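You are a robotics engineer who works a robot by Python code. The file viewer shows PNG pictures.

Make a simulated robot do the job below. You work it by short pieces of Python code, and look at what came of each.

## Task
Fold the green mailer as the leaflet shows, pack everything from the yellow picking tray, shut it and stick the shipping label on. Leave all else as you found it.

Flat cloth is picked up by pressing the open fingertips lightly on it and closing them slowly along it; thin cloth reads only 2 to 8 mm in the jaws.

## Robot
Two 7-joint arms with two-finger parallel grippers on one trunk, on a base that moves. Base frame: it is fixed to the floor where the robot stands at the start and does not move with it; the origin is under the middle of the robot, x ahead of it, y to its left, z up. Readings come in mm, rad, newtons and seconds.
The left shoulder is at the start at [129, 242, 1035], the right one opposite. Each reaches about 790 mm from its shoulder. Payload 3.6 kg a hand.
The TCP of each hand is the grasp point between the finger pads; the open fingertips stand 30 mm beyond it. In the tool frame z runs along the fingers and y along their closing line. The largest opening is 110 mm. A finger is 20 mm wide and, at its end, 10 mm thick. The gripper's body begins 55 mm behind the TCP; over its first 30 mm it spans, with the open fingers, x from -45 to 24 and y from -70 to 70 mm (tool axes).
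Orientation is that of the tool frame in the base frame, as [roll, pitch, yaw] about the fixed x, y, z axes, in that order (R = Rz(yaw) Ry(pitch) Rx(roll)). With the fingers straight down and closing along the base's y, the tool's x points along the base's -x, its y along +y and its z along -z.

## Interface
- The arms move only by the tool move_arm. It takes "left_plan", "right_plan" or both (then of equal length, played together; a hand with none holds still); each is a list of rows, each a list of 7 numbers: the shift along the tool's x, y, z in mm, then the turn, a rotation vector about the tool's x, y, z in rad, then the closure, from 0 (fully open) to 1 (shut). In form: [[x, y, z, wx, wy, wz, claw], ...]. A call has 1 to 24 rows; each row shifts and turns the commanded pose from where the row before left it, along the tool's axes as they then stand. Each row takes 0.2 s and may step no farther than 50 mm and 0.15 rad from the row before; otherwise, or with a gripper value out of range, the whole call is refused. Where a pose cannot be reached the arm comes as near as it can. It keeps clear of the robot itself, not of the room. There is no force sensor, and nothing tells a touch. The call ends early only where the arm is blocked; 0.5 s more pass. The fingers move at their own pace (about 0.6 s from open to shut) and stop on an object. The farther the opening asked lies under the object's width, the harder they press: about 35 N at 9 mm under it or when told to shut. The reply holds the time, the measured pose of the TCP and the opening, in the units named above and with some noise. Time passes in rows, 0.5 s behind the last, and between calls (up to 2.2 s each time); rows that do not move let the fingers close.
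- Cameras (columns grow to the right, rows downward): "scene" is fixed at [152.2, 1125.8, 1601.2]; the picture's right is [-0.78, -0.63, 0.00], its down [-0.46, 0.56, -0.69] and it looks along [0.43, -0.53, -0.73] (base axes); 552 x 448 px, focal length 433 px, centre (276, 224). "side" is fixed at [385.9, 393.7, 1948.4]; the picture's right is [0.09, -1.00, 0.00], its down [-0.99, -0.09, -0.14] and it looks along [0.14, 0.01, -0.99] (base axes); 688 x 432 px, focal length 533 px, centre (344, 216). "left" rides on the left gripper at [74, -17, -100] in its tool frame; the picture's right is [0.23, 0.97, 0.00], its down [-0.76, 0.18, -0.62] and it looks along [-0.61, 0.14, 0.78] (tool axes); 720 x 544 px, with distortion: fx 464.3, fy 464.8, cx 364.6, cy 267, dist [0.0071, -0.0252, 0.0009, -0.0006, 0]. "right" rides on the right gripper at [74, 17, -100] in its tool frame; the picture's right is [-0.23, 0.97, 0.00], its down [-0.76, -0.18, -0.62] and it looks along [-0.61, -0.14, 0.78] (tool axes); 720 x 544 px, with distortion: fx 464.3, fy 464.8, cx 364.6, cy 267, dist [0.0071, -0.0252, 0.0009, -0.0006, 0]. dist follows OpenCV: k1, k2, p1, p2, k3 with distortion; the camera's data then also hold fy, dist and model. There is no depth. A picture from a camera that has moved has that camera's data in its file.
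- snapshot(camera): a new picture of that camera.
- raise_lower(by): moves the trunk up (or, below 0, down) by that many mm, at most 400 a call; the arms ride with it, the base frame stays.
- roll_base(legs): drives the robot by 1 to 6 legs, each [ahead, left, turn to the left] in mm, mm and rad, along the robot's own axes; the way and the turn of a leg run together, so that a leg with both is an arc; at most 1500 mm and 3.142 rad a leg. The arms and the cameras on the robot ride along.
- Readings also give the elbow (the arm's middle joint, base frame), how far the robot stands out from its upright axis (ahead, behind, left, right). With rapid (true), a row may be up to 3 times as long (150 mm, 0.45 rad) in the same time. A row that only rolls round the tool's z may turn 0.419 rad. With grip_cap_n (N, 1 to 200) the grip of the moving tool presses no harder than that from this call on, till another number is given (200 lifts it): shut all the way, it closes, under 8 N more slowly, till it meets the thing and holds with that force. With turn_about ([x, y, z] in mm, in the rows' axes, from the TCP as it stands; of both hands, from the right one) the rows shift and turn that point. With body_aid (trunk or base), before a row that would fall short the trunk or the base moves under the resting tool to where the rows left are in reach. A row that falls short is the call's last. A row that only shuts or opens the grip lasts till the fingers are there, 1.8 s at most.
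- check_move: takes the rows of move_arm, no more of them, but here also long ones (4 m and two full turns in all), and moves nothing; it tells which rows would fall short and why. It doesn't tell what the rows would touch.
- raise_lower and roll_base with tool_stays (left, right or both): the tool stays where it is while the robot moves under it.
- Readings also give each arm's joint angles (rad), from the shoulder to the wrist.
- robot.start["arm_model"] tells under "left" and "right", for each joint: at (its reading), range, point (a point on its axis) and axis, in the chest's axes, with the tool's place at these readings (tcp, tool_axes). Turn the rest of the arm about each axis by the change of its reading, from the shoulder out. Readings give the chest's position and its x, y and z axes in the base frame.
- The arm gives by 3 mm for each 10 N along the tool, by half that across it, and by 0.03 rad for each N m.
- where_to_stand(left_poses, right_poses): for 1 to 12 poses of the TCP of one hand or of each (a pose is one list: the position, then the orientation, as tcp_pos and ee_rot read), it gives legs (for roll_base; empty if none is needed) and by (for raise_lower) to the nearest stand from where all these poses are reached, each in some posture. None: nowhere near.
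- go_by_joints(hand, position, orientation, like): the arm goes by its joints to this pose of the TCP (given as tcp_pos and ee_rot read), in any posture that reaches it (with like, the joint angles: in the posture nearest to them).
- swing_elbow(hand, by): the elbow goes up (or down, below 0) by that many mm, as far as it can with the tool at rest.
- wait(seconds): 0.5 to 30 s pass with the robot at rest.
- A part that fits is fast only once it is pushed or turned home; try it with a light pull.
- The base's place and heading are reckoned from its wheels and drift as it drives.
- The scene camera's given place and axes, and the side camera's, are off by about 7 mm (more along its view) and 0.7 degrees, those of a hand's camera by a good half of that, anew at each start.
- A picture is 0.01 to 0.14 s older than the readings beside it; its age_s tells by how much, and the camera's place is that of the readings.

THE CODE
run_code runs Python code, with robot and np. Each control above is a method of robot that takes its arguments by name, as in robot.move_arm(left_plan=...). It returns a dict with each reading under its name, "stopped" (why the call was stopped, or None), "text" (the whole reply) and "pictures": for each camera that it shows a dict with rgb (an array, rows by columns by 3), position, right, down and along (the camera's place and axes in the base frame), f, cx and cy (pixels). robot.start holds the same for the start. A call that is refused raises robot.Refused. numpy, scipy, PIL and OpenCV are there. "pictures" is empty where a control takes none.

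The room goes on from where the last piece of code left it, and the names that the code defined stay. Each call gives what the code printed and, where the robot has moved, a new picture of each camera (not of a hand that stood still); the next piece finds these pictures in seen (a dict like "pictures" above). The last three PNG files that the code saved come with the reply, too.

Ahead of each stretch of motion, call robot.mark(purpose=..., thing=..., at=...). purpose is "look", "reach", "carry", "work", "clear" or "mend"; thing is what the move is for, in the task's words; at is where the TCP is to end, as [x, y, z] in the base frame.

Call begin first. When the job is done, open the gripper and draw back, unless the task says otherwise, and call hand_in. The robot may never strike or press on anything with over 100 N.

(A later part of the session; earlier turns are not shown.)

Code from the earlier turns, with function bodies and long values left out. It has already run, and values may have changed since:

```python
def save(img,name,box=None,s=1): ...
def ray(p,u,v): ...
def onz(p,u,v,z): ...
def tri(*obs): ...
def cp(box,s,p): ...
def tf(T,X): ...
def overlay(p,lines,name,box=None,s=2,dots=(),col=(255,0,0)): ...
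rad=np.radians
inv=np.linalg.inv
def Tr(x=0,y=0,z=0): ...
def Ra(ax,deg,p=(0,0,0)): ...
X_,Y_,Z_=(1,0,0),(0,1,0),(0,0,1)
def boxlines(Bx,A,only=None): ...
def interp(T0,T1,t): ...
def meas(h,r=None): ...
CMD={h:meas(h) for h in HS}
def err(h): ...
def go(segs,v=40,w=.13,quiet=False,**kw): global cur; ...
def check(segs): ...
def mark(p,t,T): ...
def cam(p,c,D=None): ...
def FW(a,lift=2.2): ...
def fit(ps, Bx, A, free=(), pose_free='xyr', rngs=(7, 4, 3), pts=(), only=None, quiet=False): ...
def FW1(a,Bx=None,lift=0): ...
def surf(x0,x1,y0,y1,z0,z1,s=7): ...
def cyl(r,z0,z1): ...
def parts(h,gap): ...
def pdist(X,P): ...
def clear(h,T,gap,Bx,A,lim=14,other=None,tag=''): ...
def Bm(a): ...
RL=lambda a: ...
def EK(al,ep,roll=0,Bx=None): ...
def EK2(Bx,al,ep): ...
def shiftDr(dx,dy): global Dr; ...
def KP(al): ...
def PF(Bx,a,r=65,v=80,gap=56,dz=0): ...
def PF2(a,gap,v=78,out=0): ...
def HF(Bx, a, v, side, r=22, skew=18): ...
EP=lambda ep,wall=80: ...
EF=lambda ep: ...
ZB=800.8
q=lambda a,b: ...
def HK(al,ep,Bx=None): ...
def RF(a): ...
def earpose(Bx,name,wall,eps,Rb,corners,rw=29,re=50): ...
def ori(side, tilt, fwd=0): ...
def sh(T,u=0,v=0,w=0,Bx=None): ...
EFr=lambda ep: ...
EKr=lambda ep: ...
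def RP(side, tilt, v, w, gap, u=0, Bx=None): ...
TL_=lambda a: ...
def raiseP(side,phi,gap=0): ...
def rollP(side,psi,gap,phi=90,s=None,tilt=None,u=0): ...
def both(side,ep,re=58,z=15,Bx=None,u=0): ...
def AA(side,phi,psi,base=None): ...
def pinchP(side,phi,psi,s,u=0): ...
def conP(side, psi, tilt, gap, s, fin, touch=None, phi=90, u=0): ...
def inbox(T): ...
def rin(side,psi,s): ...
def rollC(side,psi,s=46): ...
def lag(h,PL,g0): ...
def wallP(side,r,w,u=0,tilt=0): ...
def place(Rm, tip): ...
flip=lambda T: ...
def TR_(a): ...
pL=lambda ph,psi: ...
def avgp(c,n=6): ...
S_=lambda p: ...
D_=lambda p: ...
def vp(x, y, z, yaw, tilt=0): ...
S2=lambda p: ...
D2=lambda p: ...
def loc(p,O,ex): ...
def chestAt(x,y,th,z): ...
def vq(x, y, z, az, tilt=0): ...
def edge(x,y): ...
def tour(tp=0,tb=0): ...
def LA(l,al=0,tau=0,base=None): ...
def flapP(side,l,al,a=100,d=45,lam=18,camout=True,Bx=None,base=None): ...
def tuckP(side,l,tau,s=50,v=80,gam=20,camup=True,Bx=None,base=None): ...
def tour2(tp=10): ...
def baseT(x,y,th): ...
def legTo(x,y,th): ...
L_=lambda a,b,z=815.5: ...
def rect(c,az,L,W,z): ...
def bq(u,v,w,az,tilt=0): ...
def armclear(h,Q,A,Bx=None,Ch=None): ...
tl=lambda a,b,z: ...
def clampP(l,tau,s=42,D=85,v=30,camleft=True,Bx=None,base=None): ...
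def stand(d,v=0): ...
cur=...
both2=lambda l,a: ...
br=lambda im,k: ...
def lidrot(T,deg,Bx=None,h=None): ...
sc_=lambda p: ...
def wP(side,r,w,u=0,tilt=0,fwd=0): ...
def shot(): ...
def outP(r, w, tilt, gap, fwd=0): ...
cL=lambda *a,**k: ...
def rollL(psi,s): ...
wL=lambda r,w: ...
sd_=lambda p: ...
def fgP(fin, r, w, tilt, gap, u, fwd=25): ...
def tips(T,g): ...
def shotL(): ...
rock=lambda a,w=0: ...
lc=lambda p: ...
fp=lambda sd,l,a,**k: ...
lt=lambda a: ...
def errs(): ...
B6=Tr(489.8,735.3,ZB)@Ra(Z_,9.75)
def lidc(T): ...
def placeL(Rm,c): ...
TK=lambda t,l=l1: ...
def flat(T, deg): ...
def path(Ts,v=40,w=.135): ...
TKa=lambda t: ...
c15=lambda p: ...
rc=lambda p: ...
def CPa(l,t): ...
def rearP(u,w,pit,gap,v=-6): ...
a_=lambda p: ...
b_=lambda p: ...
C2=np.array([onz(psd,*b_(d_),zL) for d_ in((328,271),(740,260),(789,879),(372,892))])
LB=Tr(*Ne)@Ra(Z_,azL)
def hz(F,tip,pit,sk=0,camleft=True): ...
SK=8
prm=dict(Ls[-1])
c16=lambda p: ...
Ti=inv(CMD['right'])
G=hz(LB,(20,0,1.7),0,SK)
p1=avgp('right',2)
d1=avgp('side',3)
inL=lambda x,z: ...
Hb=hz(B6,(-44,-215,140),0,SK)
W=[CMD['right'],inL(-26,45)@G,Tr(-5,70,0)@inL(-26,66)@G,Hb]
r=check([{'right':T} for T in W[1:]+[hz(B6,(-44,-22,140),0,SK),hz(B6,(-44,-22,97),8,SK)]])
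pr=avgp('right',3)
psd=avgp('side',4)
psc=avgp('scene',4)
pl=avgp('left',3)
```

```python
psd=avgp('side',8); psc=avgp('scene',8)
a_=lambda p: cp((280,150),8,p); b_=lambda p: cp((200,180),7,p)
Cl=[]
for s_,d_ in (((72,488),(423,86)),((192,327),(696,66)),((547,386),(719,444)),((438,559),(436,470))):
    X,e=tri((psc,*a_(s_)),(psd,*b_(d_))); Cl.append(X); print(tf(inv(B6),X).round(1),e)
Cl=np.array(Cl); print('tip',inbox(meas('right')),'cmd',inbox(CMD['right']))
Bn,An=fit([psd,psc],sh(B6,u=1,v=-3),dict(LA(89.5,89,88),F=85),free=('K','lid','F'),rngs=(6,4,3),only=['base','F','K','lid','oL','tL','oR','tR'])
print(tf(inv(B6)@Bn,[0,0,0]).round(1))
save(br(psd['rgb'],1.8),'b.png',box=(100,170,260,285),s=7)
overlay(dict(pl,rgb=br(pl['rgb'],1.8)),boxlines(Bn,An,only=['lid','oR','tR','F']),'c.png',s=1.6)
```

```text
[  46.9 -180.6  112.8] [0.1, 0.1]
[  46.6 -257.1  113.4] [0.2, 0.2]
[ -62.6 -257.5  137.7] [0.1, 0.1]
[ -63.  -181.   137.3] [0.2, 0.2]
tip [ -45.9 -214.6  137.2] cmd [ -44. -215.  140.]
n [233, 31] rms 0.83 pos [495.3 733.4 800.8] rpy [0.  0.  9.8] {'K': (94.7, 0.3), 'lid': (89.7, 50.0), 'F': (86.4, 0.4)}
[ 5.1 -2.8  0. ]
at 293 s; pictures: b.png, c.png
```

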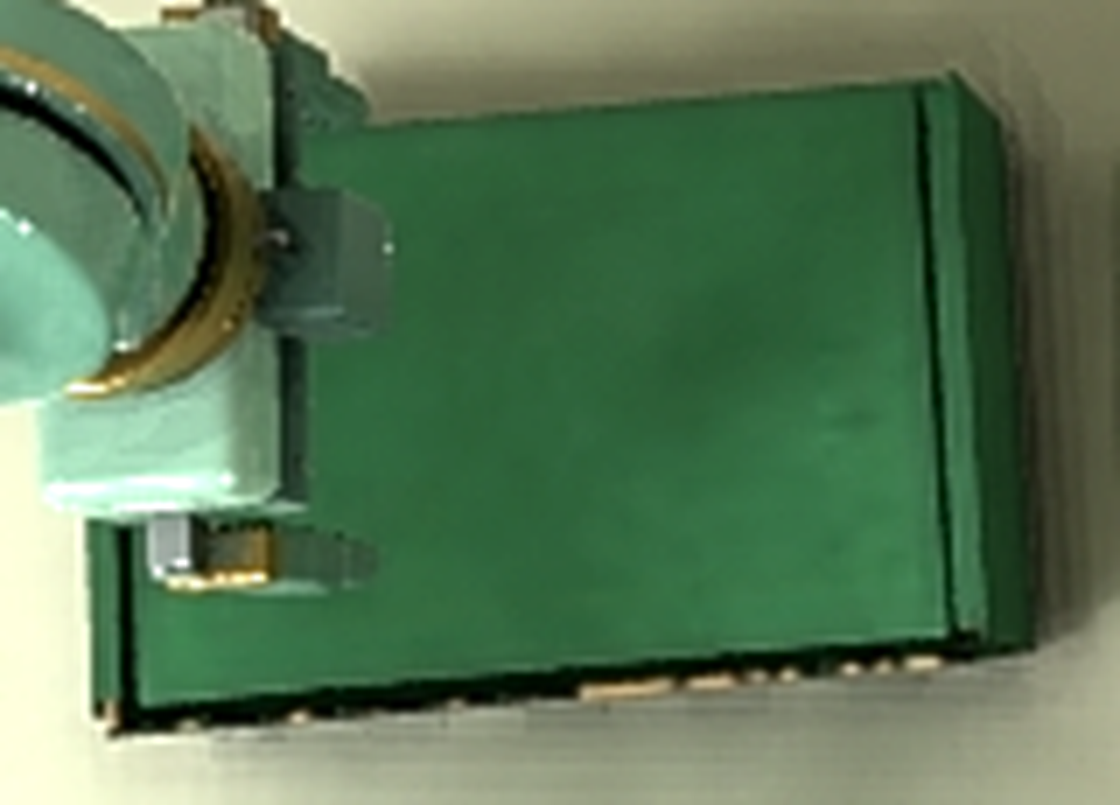

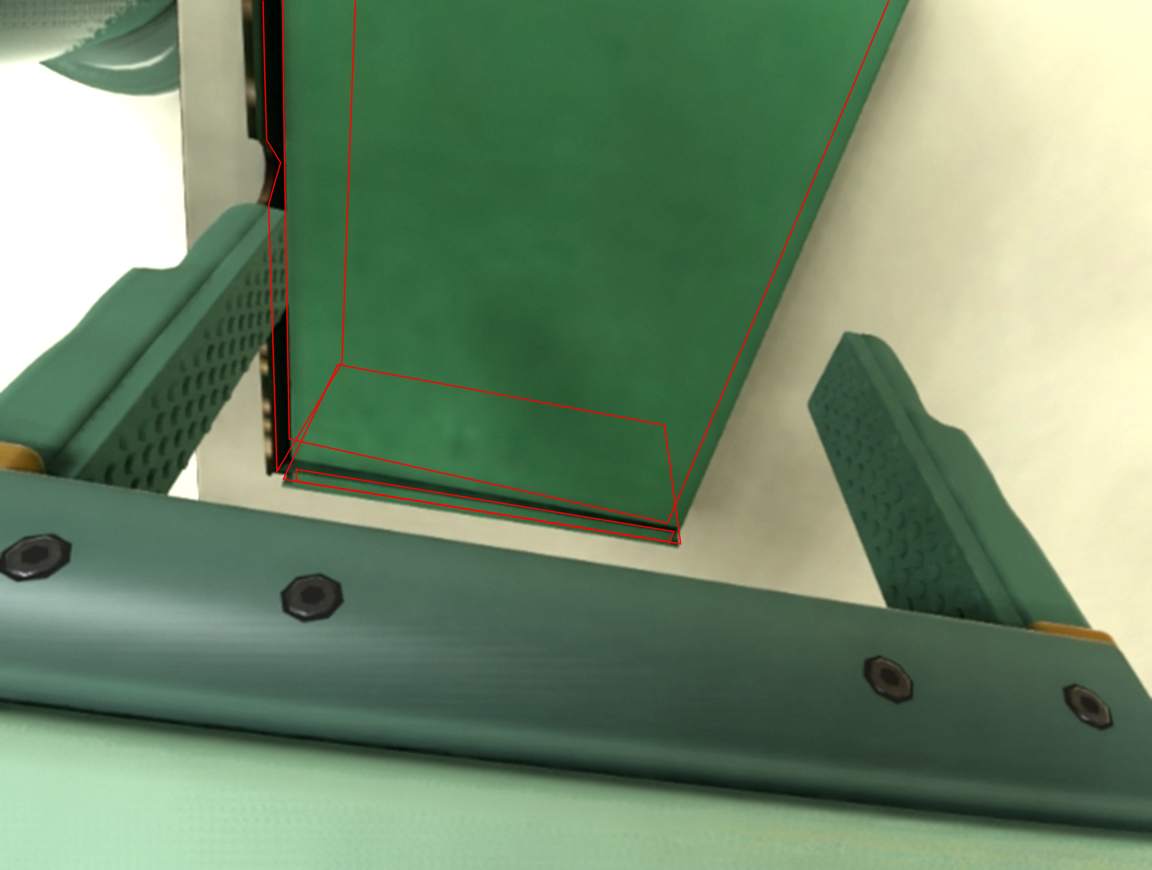

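```python
b2=lambda p: cp((100,170),7,p)
K_=np.array([tf(inv(B6),onz(psd,*b2(p),ZB+83)) for p in ((916,85),(947,636),(136,706),(380,125))]); print(K_.round(1))
print('outer',[tf(inv(B6),onz(psd,*b2(p),ZB+84)).round(1) for p in ((953,73),(986,630),(93,716))])
print('left cam',[tf(inv(B6),onz(pl,*c16(p),ZB+83)).round(1) for p in ((290,459),(683,526),(283,5),(906,3))])
```

```text
[[  78.8 -118.2   83. ]
 [ -80.7 -118.5   83. ]
 [ -81.5  109.8   83. ]
 [  79.6   36.1   83. ]]
outer [array([  81.2, -129.2,   84. ]), array([ -80. , -129.8,   84. ]), array([-83.3, 121.5,  84. ])]
left cam [array([ -74.2, -114.7,   83. ]), array([  85.5, -115.4,   83. ]), array([-74.5,  44.5,  83. ]), array([82.9, 81.8, 83. ])]
at 293 s; pictures: none, as the robot has not moved
```

```python
def lay(u,v,w,pit): return B6@Ra(Y_,pit,(u,v,w))@inv(B6)@hz(B6,(u,v,w),0,SK)
print(lay(0,0,0,9)[:3,2])
Hv=lay(-35,-19,118,0)
mark('carry','shipping label',lay(-38.4,-19,97,9))
go([{'right':lay(-40,-140,138,0),'n':2},{'right':lay(-36,-45,126,0),'n':3},{'right':Hv,'n':2}],v=42)
print(inbox(meas('right')))
pr=avgp('right',3); psd=avgp('side',6); psc=avgp('scene',4); pl=avgp('left',3)
save(br(pl['rgb'],1.3),'c.png',s=1.6); save(br(psd['rgb'],1.3),'b.png',box=(100,170,260,285),s=7); save(br(pr['rgb'],1.4),'a.png',box=(150,0,550,300),s=2.5)
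```

```text
[ 0.9  0.3 -0.2]
rows 7
t 294.9 stopped: None chest z 1199.9
  left [ 493.5  758.6 1000.9] err [-0.4  0.3 -1.9] [ 0.2 -0.  -0.1] gap 109.4 q [1.79, 0.18, -1.72, 1.35, 2.23, -1.76, 0.13] elb [ 309.  986. 1220.]
  right [428.8 702.1 917.8] err [-1.2  0.6 -1. ] [-0.1 -0.3  0.1] gap 0.4 q [0.81, 0.4, -1.65, 1.93, 1.66, 1.75, -0.46] elb [282. 367. 966.]
[-36.  -18.1 117.1]
at 295 s; pictures: scene, right, side, c.png, b.png, a.png
```

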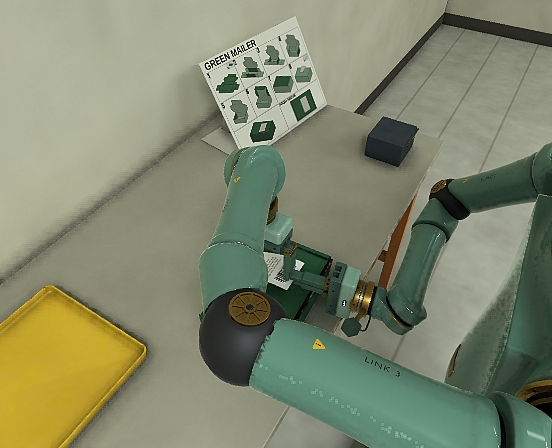

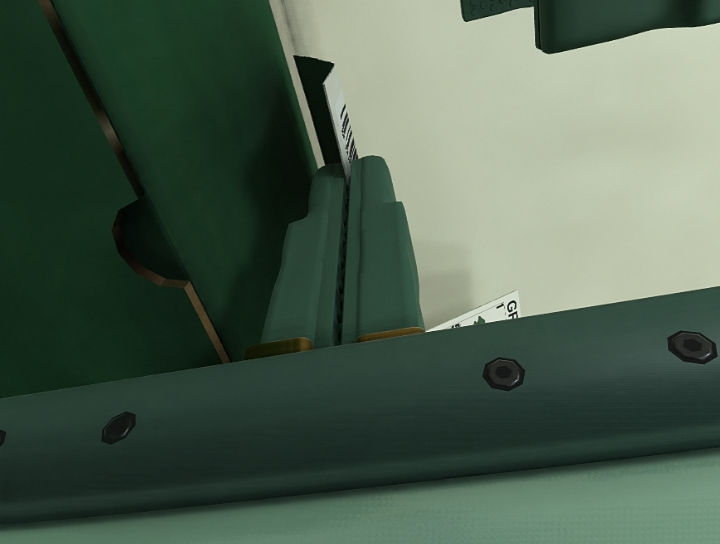

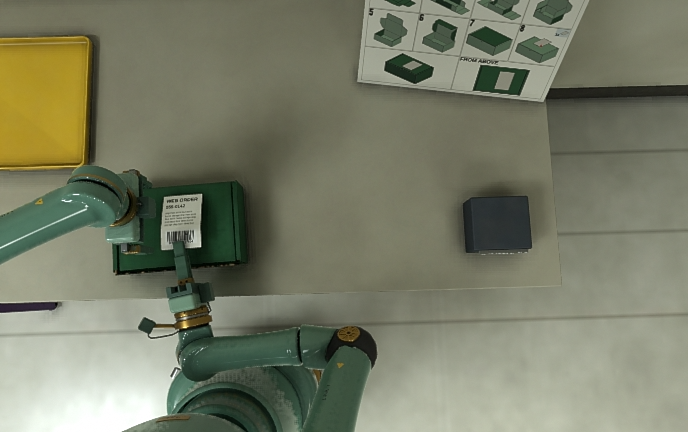

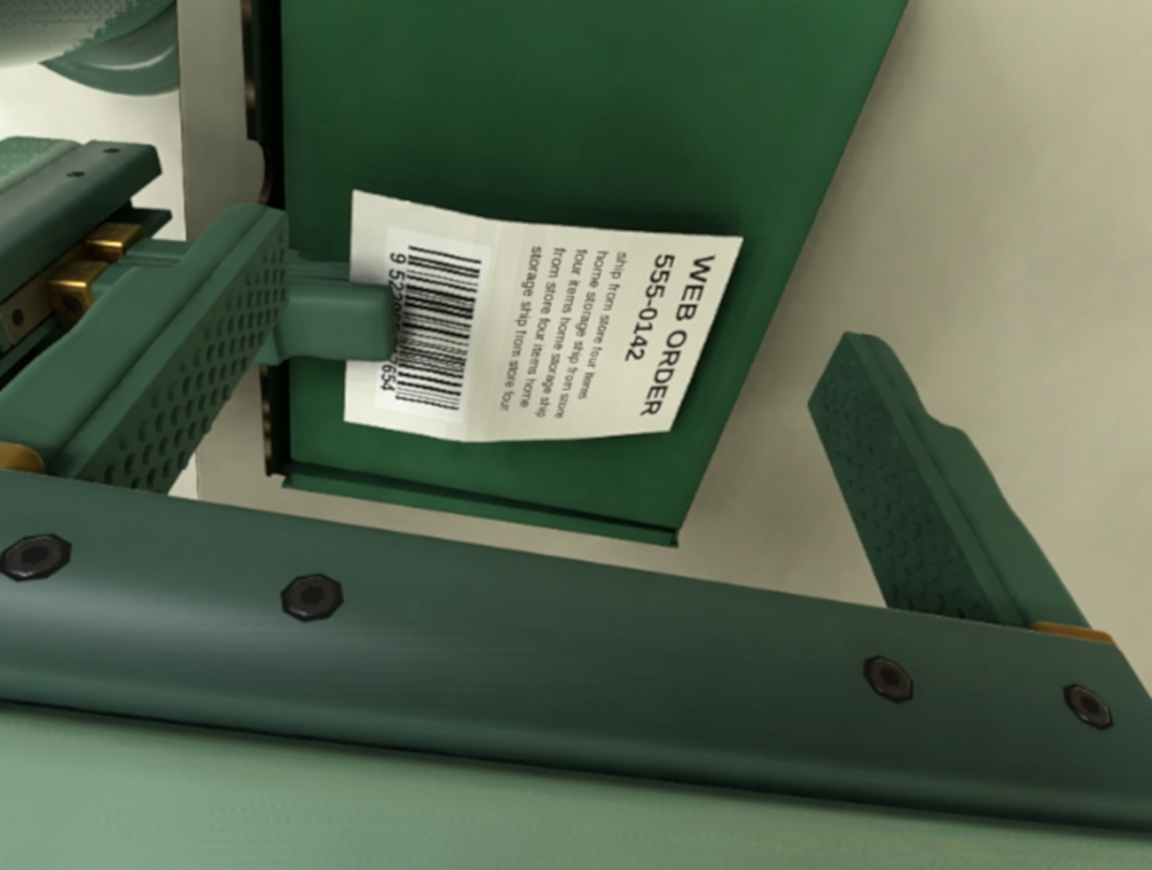

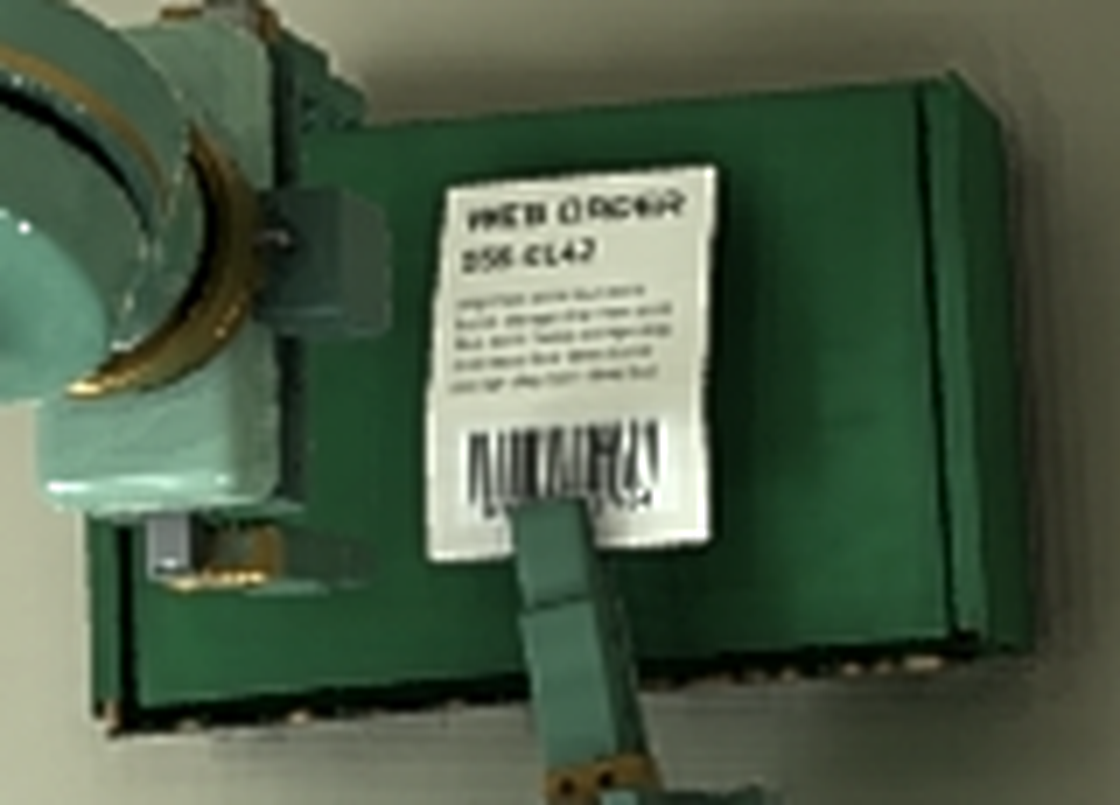

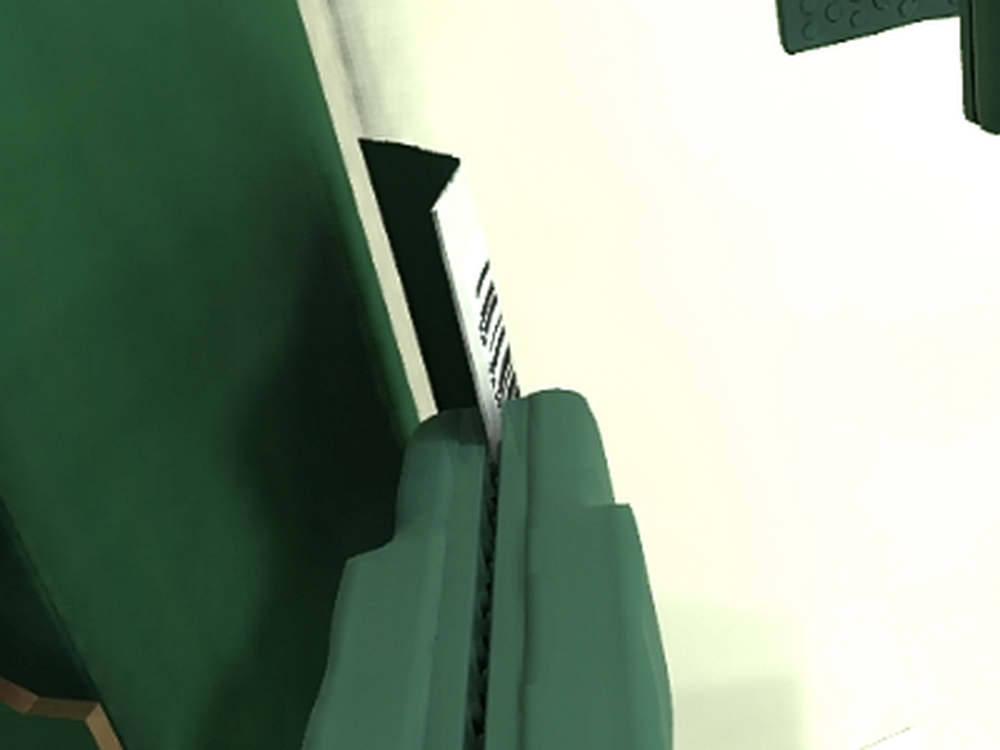

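```python
iB=inv(B6)
S_=np.array([tf(iB,onz(psd,*b2(p),ZB+w)) for p,w in (((447,187),92.5),((718,166),92.5),((713,540),117),((428,561),117))]); print(S_.round(1),S_.mean(0).round(1))
L_=np.array([tf(iB,onz(pl,*c16(p),ZB+w)) for p,w in (((742,238),92.5),((669,430),92.5),((344,421),117),((354,190),117))]); print(L_.round(1),L_.mean(0).round(1))
print('left cam lid',[tf(iB,onz(pl,*c16(p),ZB+83)).round(1) for p in ((290,459),(683,526),(283,5),(906,3))])
```

```text
[[ 57.9  14.5  92.5]
 [ 57.7 -62.6  92.5]
 [-51.7 -62.5 117. ]
 [-51.   15.5 117. ]] [  3.2 -23.8 104.8]
[[ 61.2  15.   92.5]
 [ 61.6 -59.8  92.5]
 [-46.5 -61.2 117. ]
 [-46.4  14.3 117. ]] [  7.5 -22.9 104.8]
left cam lid [array([ -73.8, -113.6,   83. ]), array([  85.4, -114.5,   83. ]), array([-74. ,  45.1,  83. ]), array([82.9, 82.1, 83. ])]
at 295 s; pictures: none, as the robot has not moved
```

```python
mark('carry','shipping label',lay(-39,-17.5,97,9))
Lq=lambda u,v,w: bq(u,v,w,90)
segs=[{'right':lay(-35.4,-17.5,111,0),'left':Lq(18,12,166),'lg':0,'n':1},{'right':lay(-35.8,-17.5,107.5,1),'left':Lq(30,-2,154),'n':1},
      {'right':lay(-37.5,-17.5,102.5,4.5),'left':Lq(39,-14,136),'n':1},{'right':lay(-39,-17.5,97.3,9),'left':Lq(43,-20,116),'n':1}]
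go(segs,quiet=True)
pl0=avgp('left',2); pr0=avgp('right',2); psd0=avgp('side',3)
print(inbox(meas('right')),inbox(meas('left')))
save(br(pl0['rgb'],1.3),'c.png',s=1.6); save(br(psd0['rgb'],1.3),'b.png',box=(100,170,260,285),s=7); save(br(pr0['rgb'],1.4),'a.png',box=(150,0,550,300),s=2.5)
```

```text
[-39.1 -16.6  97.3] [ 43.8 -19.6 115.2]
at 297 s; pictures: scene, right, left, side, c.png, b.png, a.png
```

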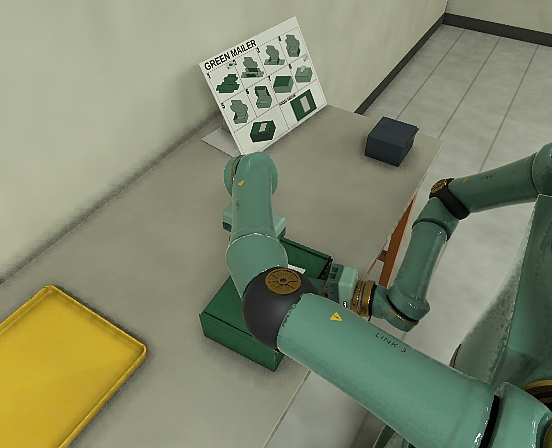

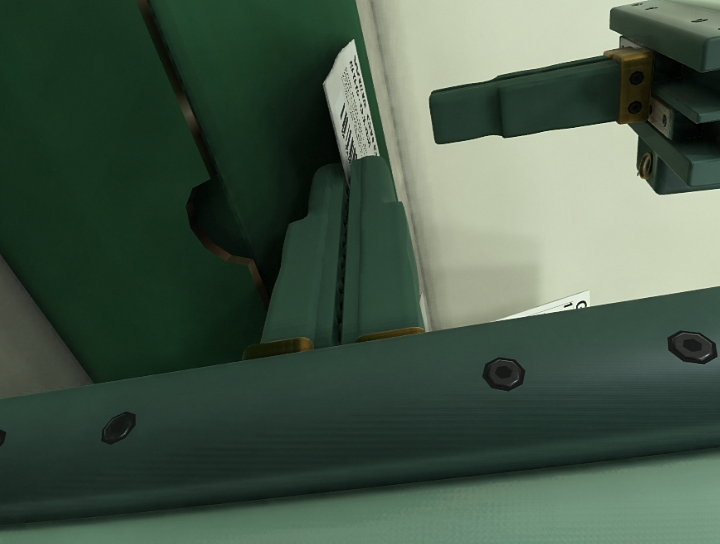

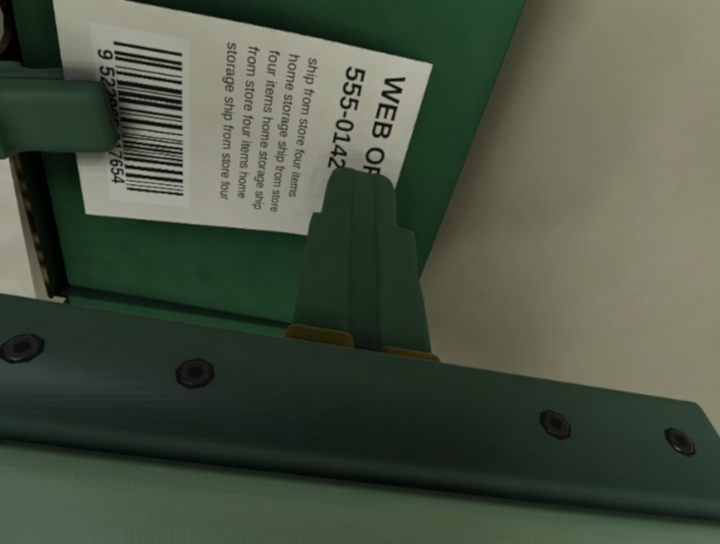

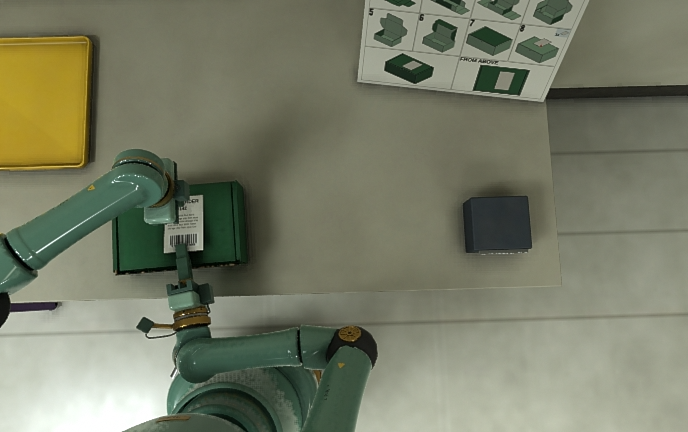

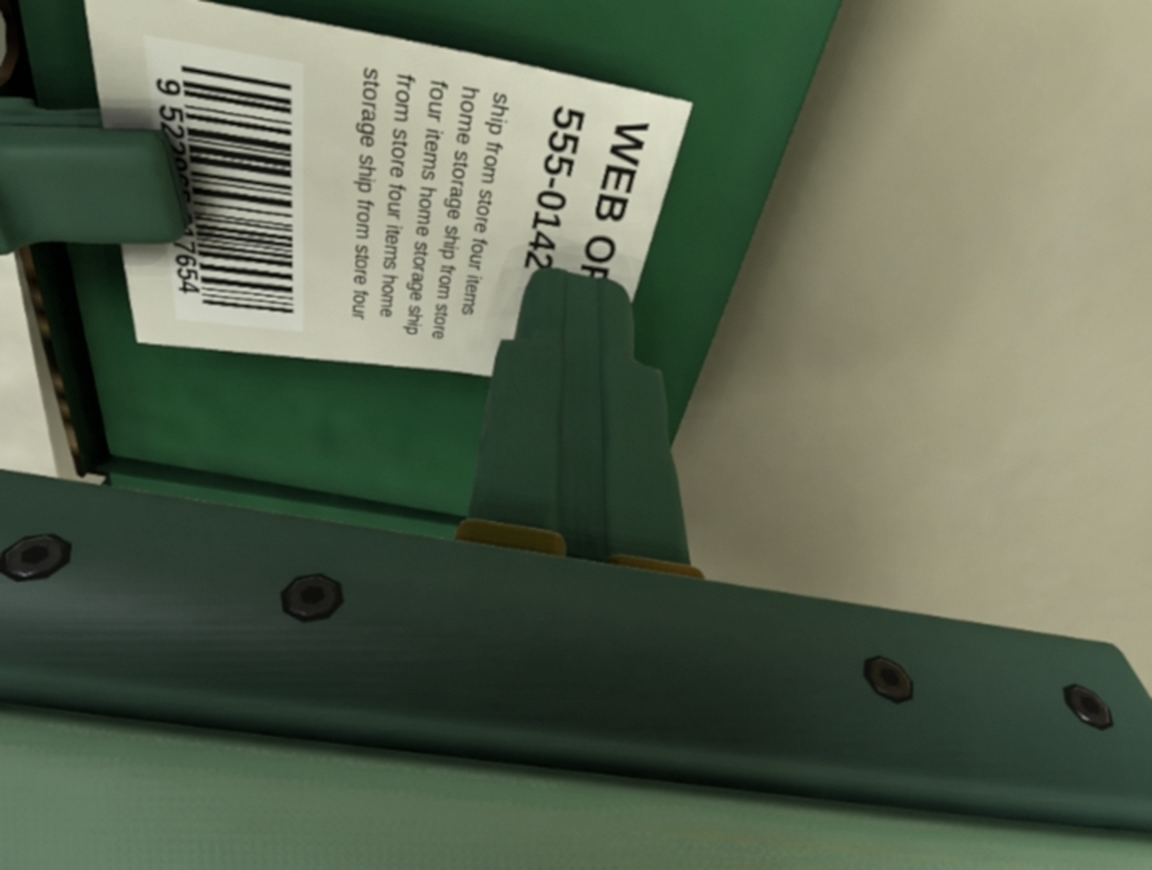

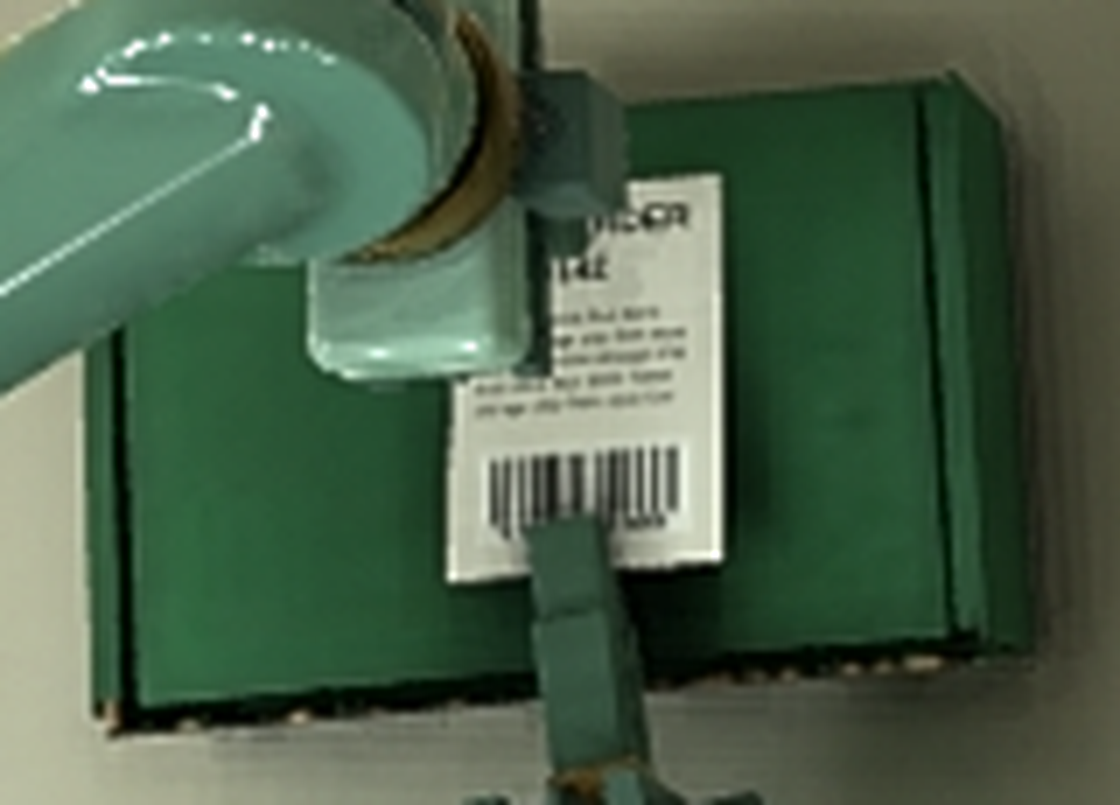

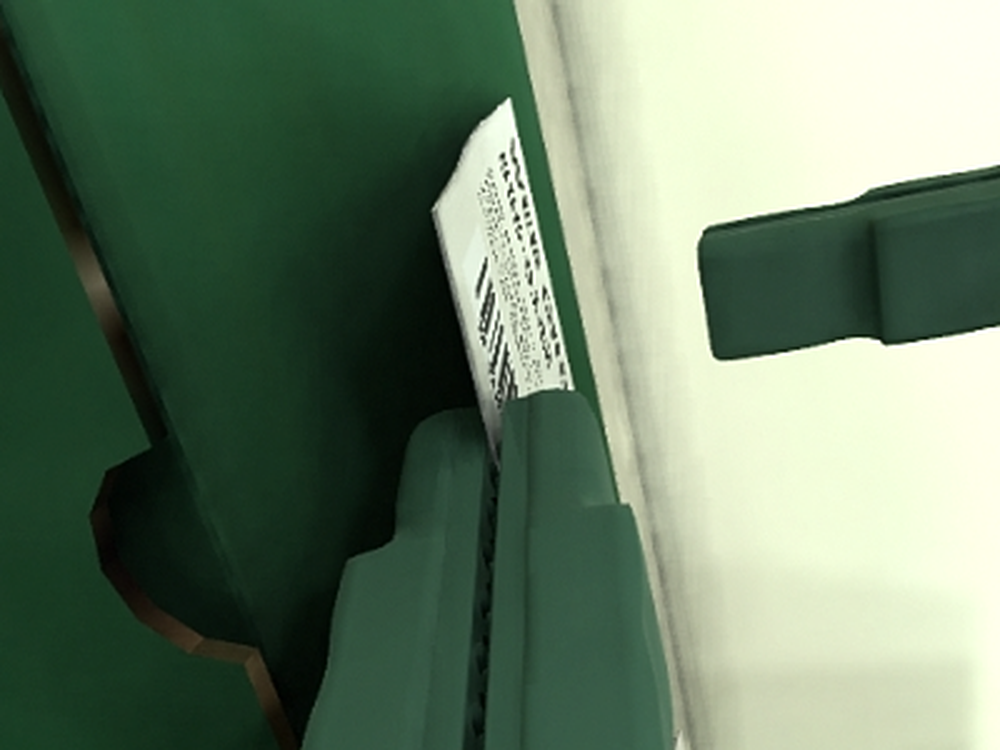

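```python
Ro=[lay(-39,-17.5,100.5,9),lay(-52,-19,100.5,9),lay(-72,-24,102,9),lay(-92,-60,118,9),lay(-100,-130,140,9)]
r=check([{'right':T} for T in Ro])
mark('work','shipping label',Lq(43,-20,79))
go([{'left':Lq(43,-20,92),'n':1},{'left':Lq(43,-20,84),'n':1},{'left':Lq(43,-20,79),'n':1},{'n':1}],quiet=True)
print(inbox(meas('left')))
if 'every row' in r['text']:
    mark('clear','shipping label',Ro[-1])
    go([{'right':Ro[0],'rg':9,'n':1},{'right':Ro[1],'n':1},{'right':Ro[2],'n':1},{'right':Ro[3],'n':1},{'right':Ro[4],'n':2,'rg':40}],v=45)
pl=avgp('left',3); pr=avgp('right',3); psd=avgp('side',4)
save(br(pl['rgb'],1.3),'c.png',s=1.6); save(br(psd['rgb'],1.3),'b.png',box=(100,170,260,285),s=7)
```

```text
every row is in reach
[ 42.8 -21.2  82.1]
rows 6
t 299.8 stopped: None chest z 1200.2
  left [535.7 721.6 912.9] err [ 0.2 -1.3  3.1] [ 0.2 -0.1 -0.2] gap 0.0 q [1.58, -0.06, -1.72, 0.9, 2.06, -1.66, -0.09] elb [ 317.  913. 1156.]
  right [383.4 581.3 944.4] err [-1.7  0.1 -1. ] [0.  0.1 0.2] gap 40.5 q [0.78, 0.83, -1.68, 2.4, 1.73, 1.79, -0.51] elb [ 250.  248. 1010.]
at 300 s; pictures: scene, right, left, side, c.png, b.png
```

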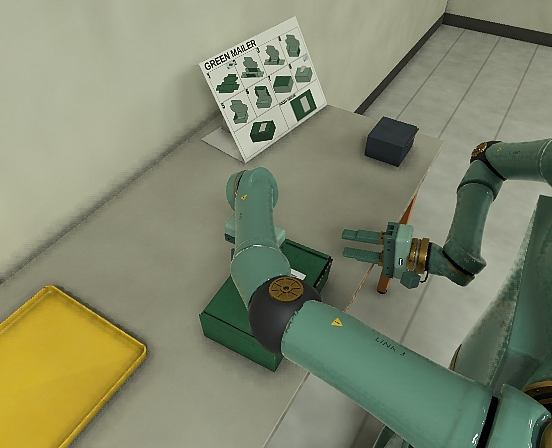

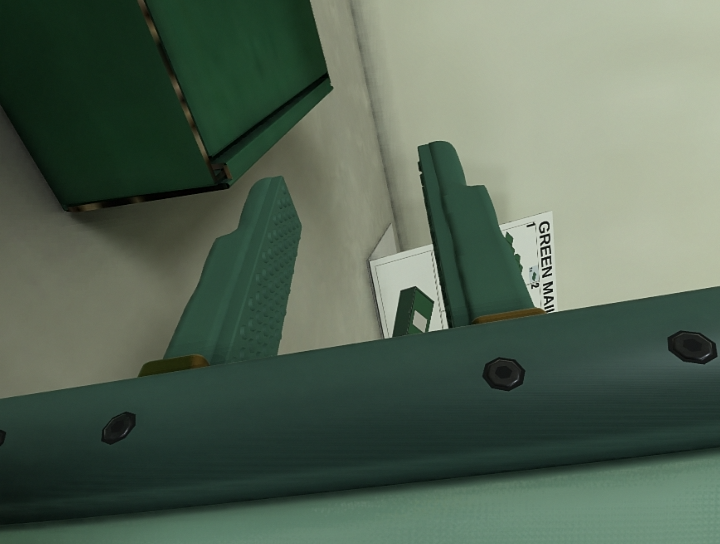

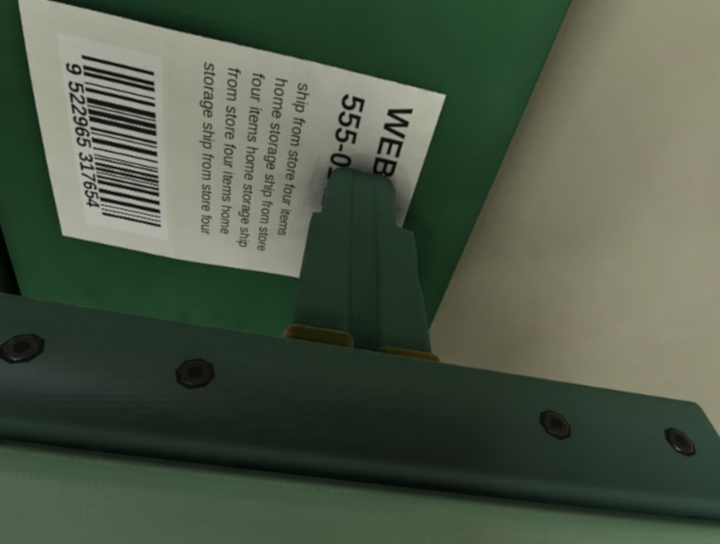

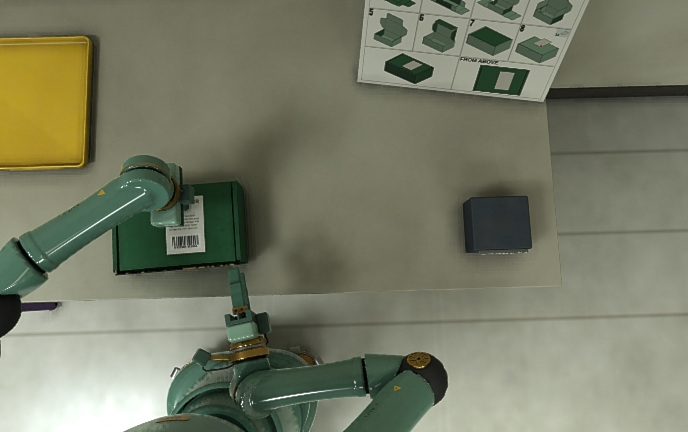

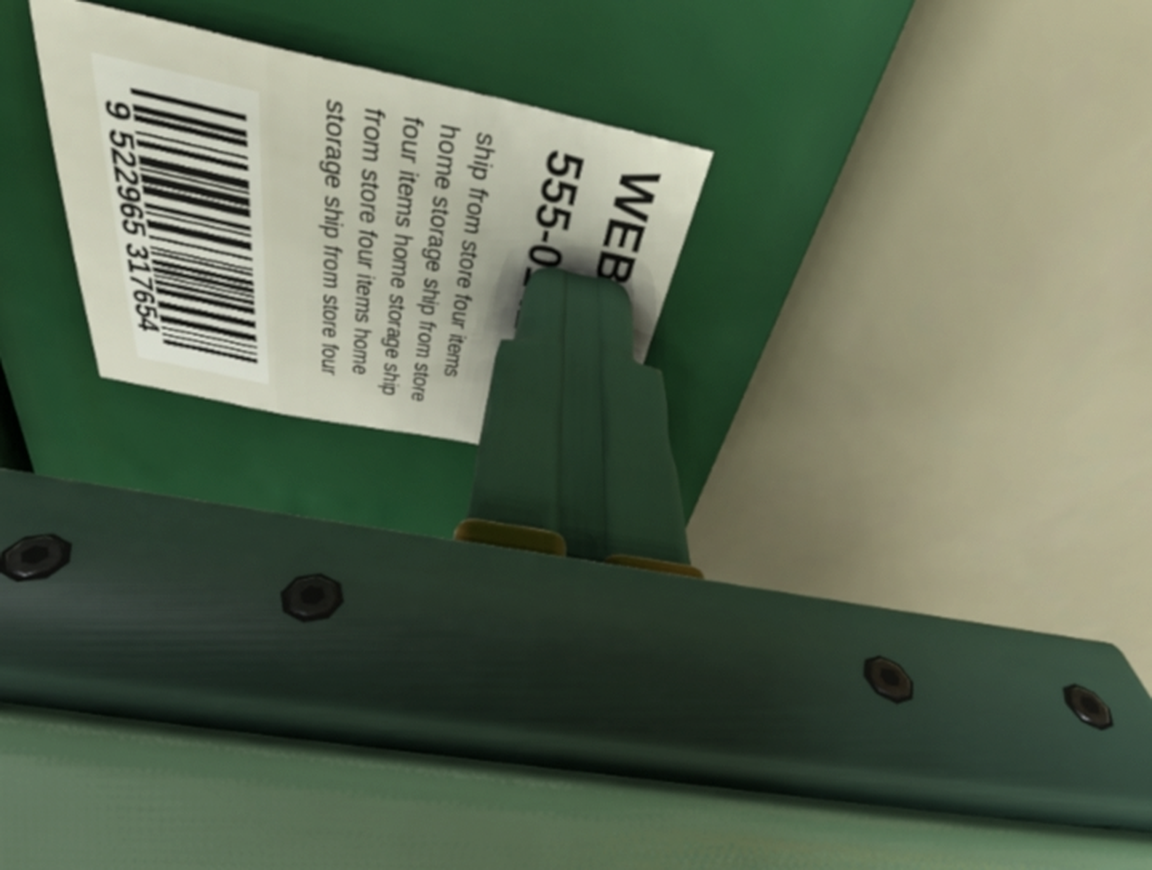

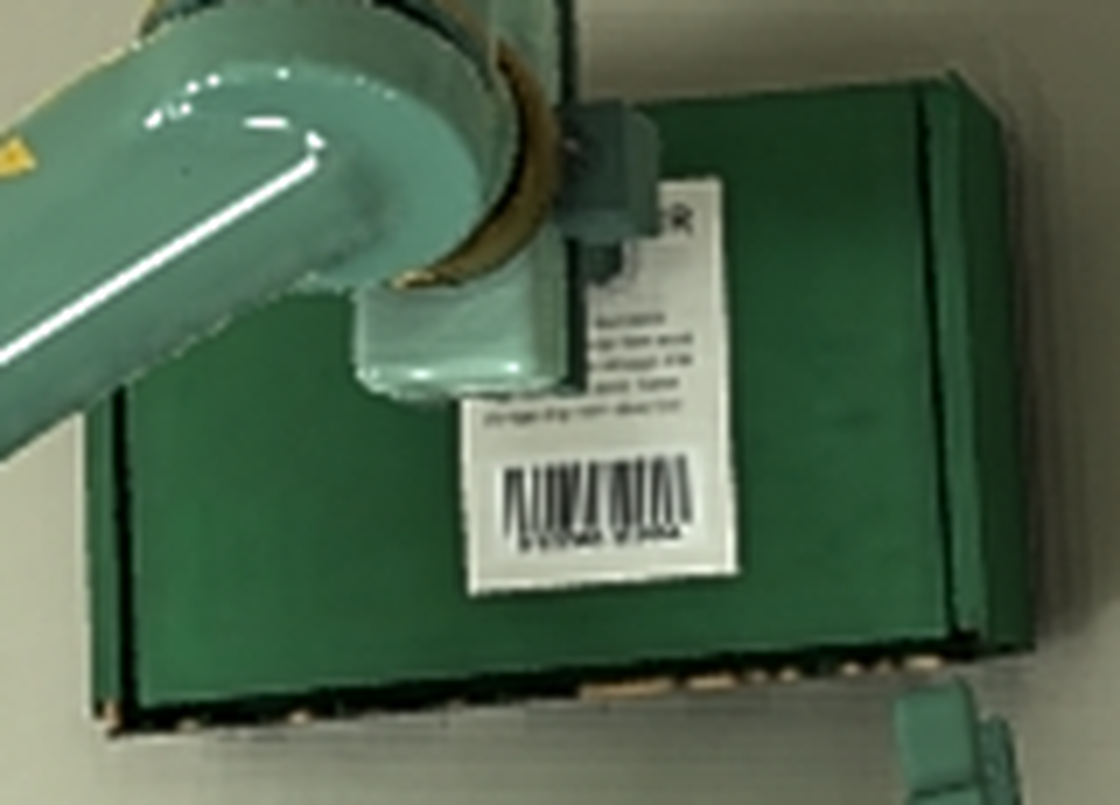

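```python
mark('work','shipping label',Lq(-33,-20,76))
def dab(u,v,w,u0,v0): return [{'left':Lq(u0*.7+u*.3,v0*.7+v*.3,92),'n':1},{'left':Lq(u,v,90),'n':1},{'left':Lq(u,v,w),'n':1},{'n':2}]
go([{'left':Lq(43,-20,88),'n':1}]+dab(5,-20,77.5,43,-20)[1:],quiet=True); print(inbox(meas('left')),*err('left'))
p1=avgp('left',2)
go([{'left':Lq(5,-20,88),'n':1}]+dab(-33,-20,75.5,5,-20)[1:],quiet=True); print(inbox(meas('left')),*err('left'))
pl=avgp('left',3); psd=avgp('side',4)
save(br(p1['rgb'],1.3),'b.png',box=(60,0,720,380),s=1.7); save(br(pl['rgb'],1.3),'c.png',box=(60,0,720,380),s=1.7)
```

```text
[  4.1 -20.2  82.7] [-0.9 -0.4  5.2] [ 0.  -0.1 -0.1]
[-34.2 -19.2  80.6] [-1.4  0.5  5.1] [ 0.  -0.1 -0.1]
at 302 s; pictures: scene, left, side, b.png, c.png
```

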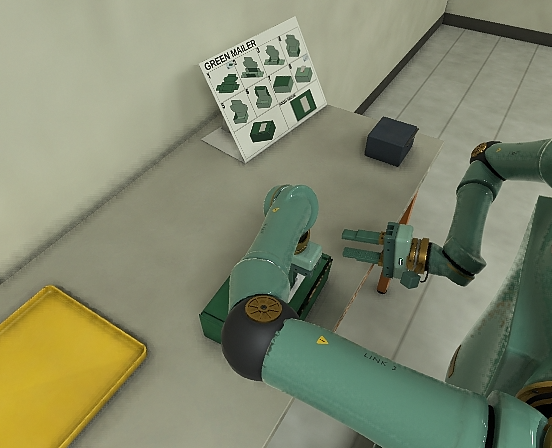

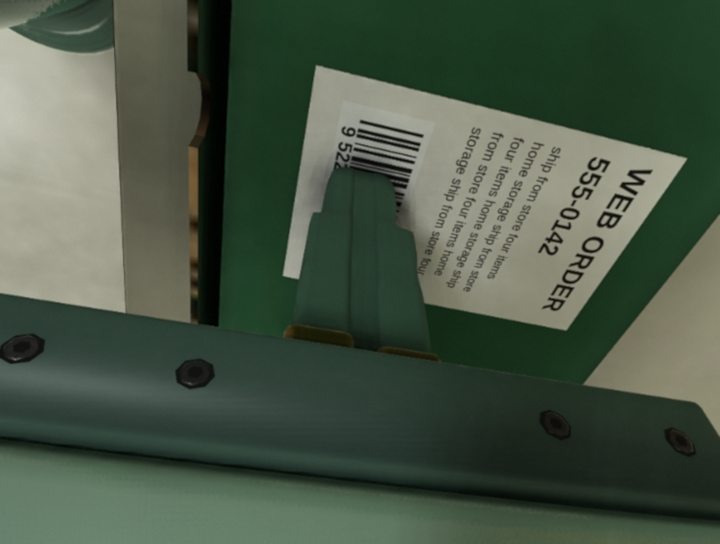

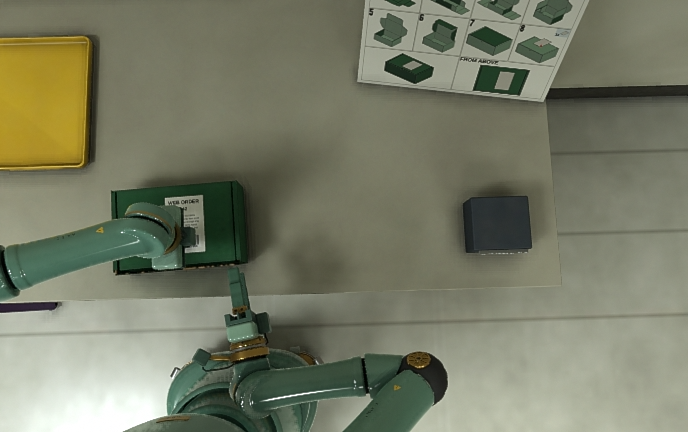

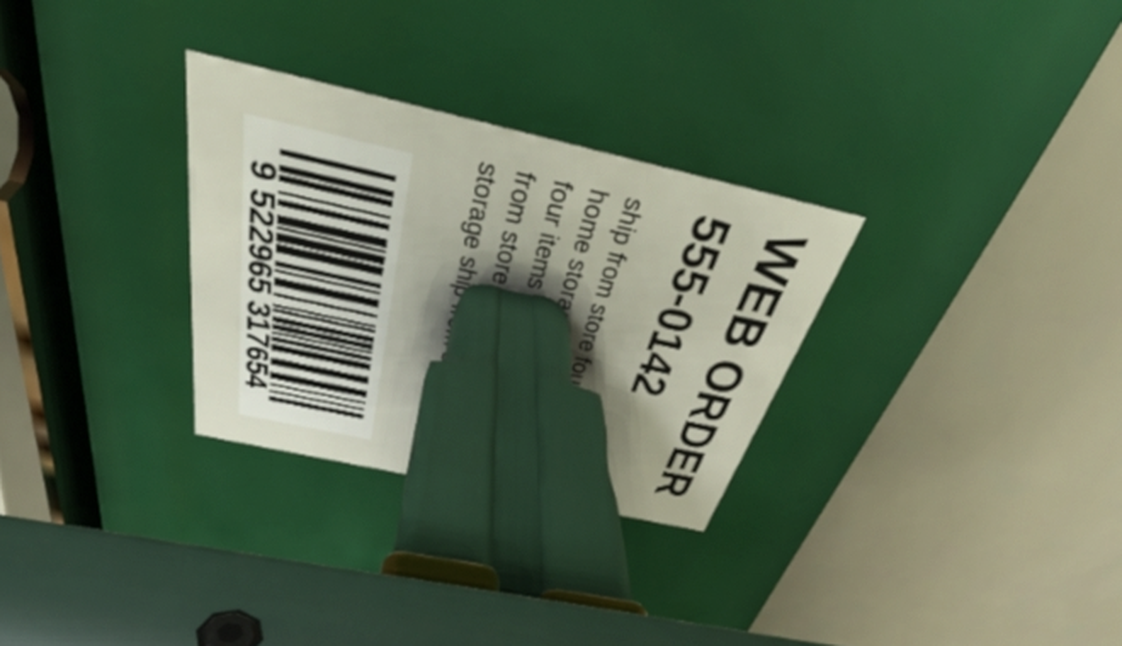

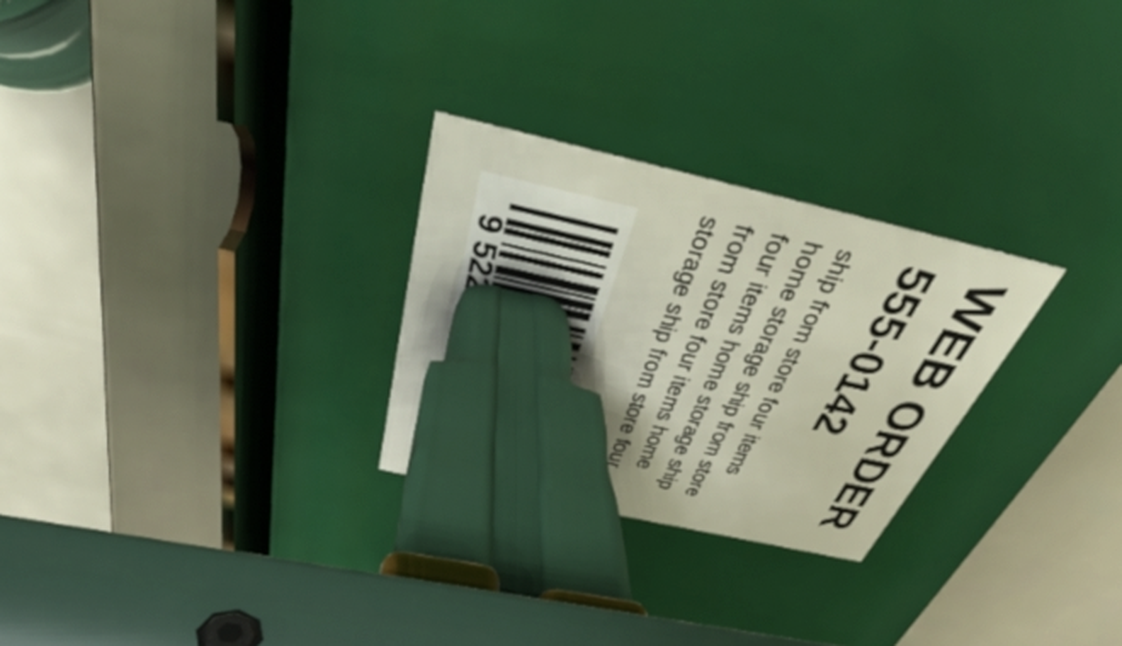

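```python
Lc=lambda v,w: B6@Ra(Y_,-1.1,(5,v,w))@inv(B6)@Lq(5,v,w)
print(tips(Lc(-45,80),78))
Rend=lay(-105,-290,200,9); Lend=Lq(-30,150,230)
r=check([{'left':Lc(-45,90),'right':Rend},{'left':Lc(5,90)},{'left':Lend}])
if 'every row' in r['text']:
    mark('work','shipping label',Lc(5,76.5))
    go([{'left':Lq(-33,-20,88),'n':1},{'left':Lq(-14,-33,95),'n':1},{'left':Lc(-45,93),'lg':78,'n':2},{'left':Lc(-45,85),'n':1},{'left':Lc(-45,76.5),'n':1},{'n':1}],quiet=True); print(tips(meas('left'),cur['left_finger_gap']),*err('left'))
    p1=avgp('left',2)
    go([{'left':Lc(-45,88),'n':1},{'left':Lc(-20,94),'n':1},{'left':Lc(5,88),'n':1},{'left':Lc(5,76.5),'n':1},{'n':1}],quiet=True); print(tips(meas('left'),cur['left_finger_gap']),*err('left'))
    p2=avgp('left',2)
    mark('clear','green mailer',Lend)
    go([{'left':Lc(5,92),'n':1},{'left':Lq(0,20,130),'lg':110,'right':interp(CMD['right'],Rend,.25),'n':1},{'left':Lend,'right':Rend,'rg':110}],v=42)
    pl=avgp('left',3); psd=avgp('side',8); psc=avgp('scene',8)
    save(br(np.hstack([p1['rgb'][:380],p2['rgb'][:380]]),1.3),'c.png',s=1.1)
    save(br(psd['rgb'],1.4),'b.png',box=(100,170,260,285),s=7); save(br(psc['rgb'],1.4),'a.png',box=(180,210,350,385),s=6)
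```

```text
[[-34.0, -45.0, 79.3], [44.0, -45.0, 80.7]]
right hand would fall short: row 1, 2, 3 (row 1: joint 4 at its end (1 is at the shoulder); short by 108.0 mm and 0.0 rad; the last pose is in reach with the trunk moved by 50.0 mm; with body_aid the robot looks for a place from which the rows are in reach)
at 302 s; pictures: scene, side
```

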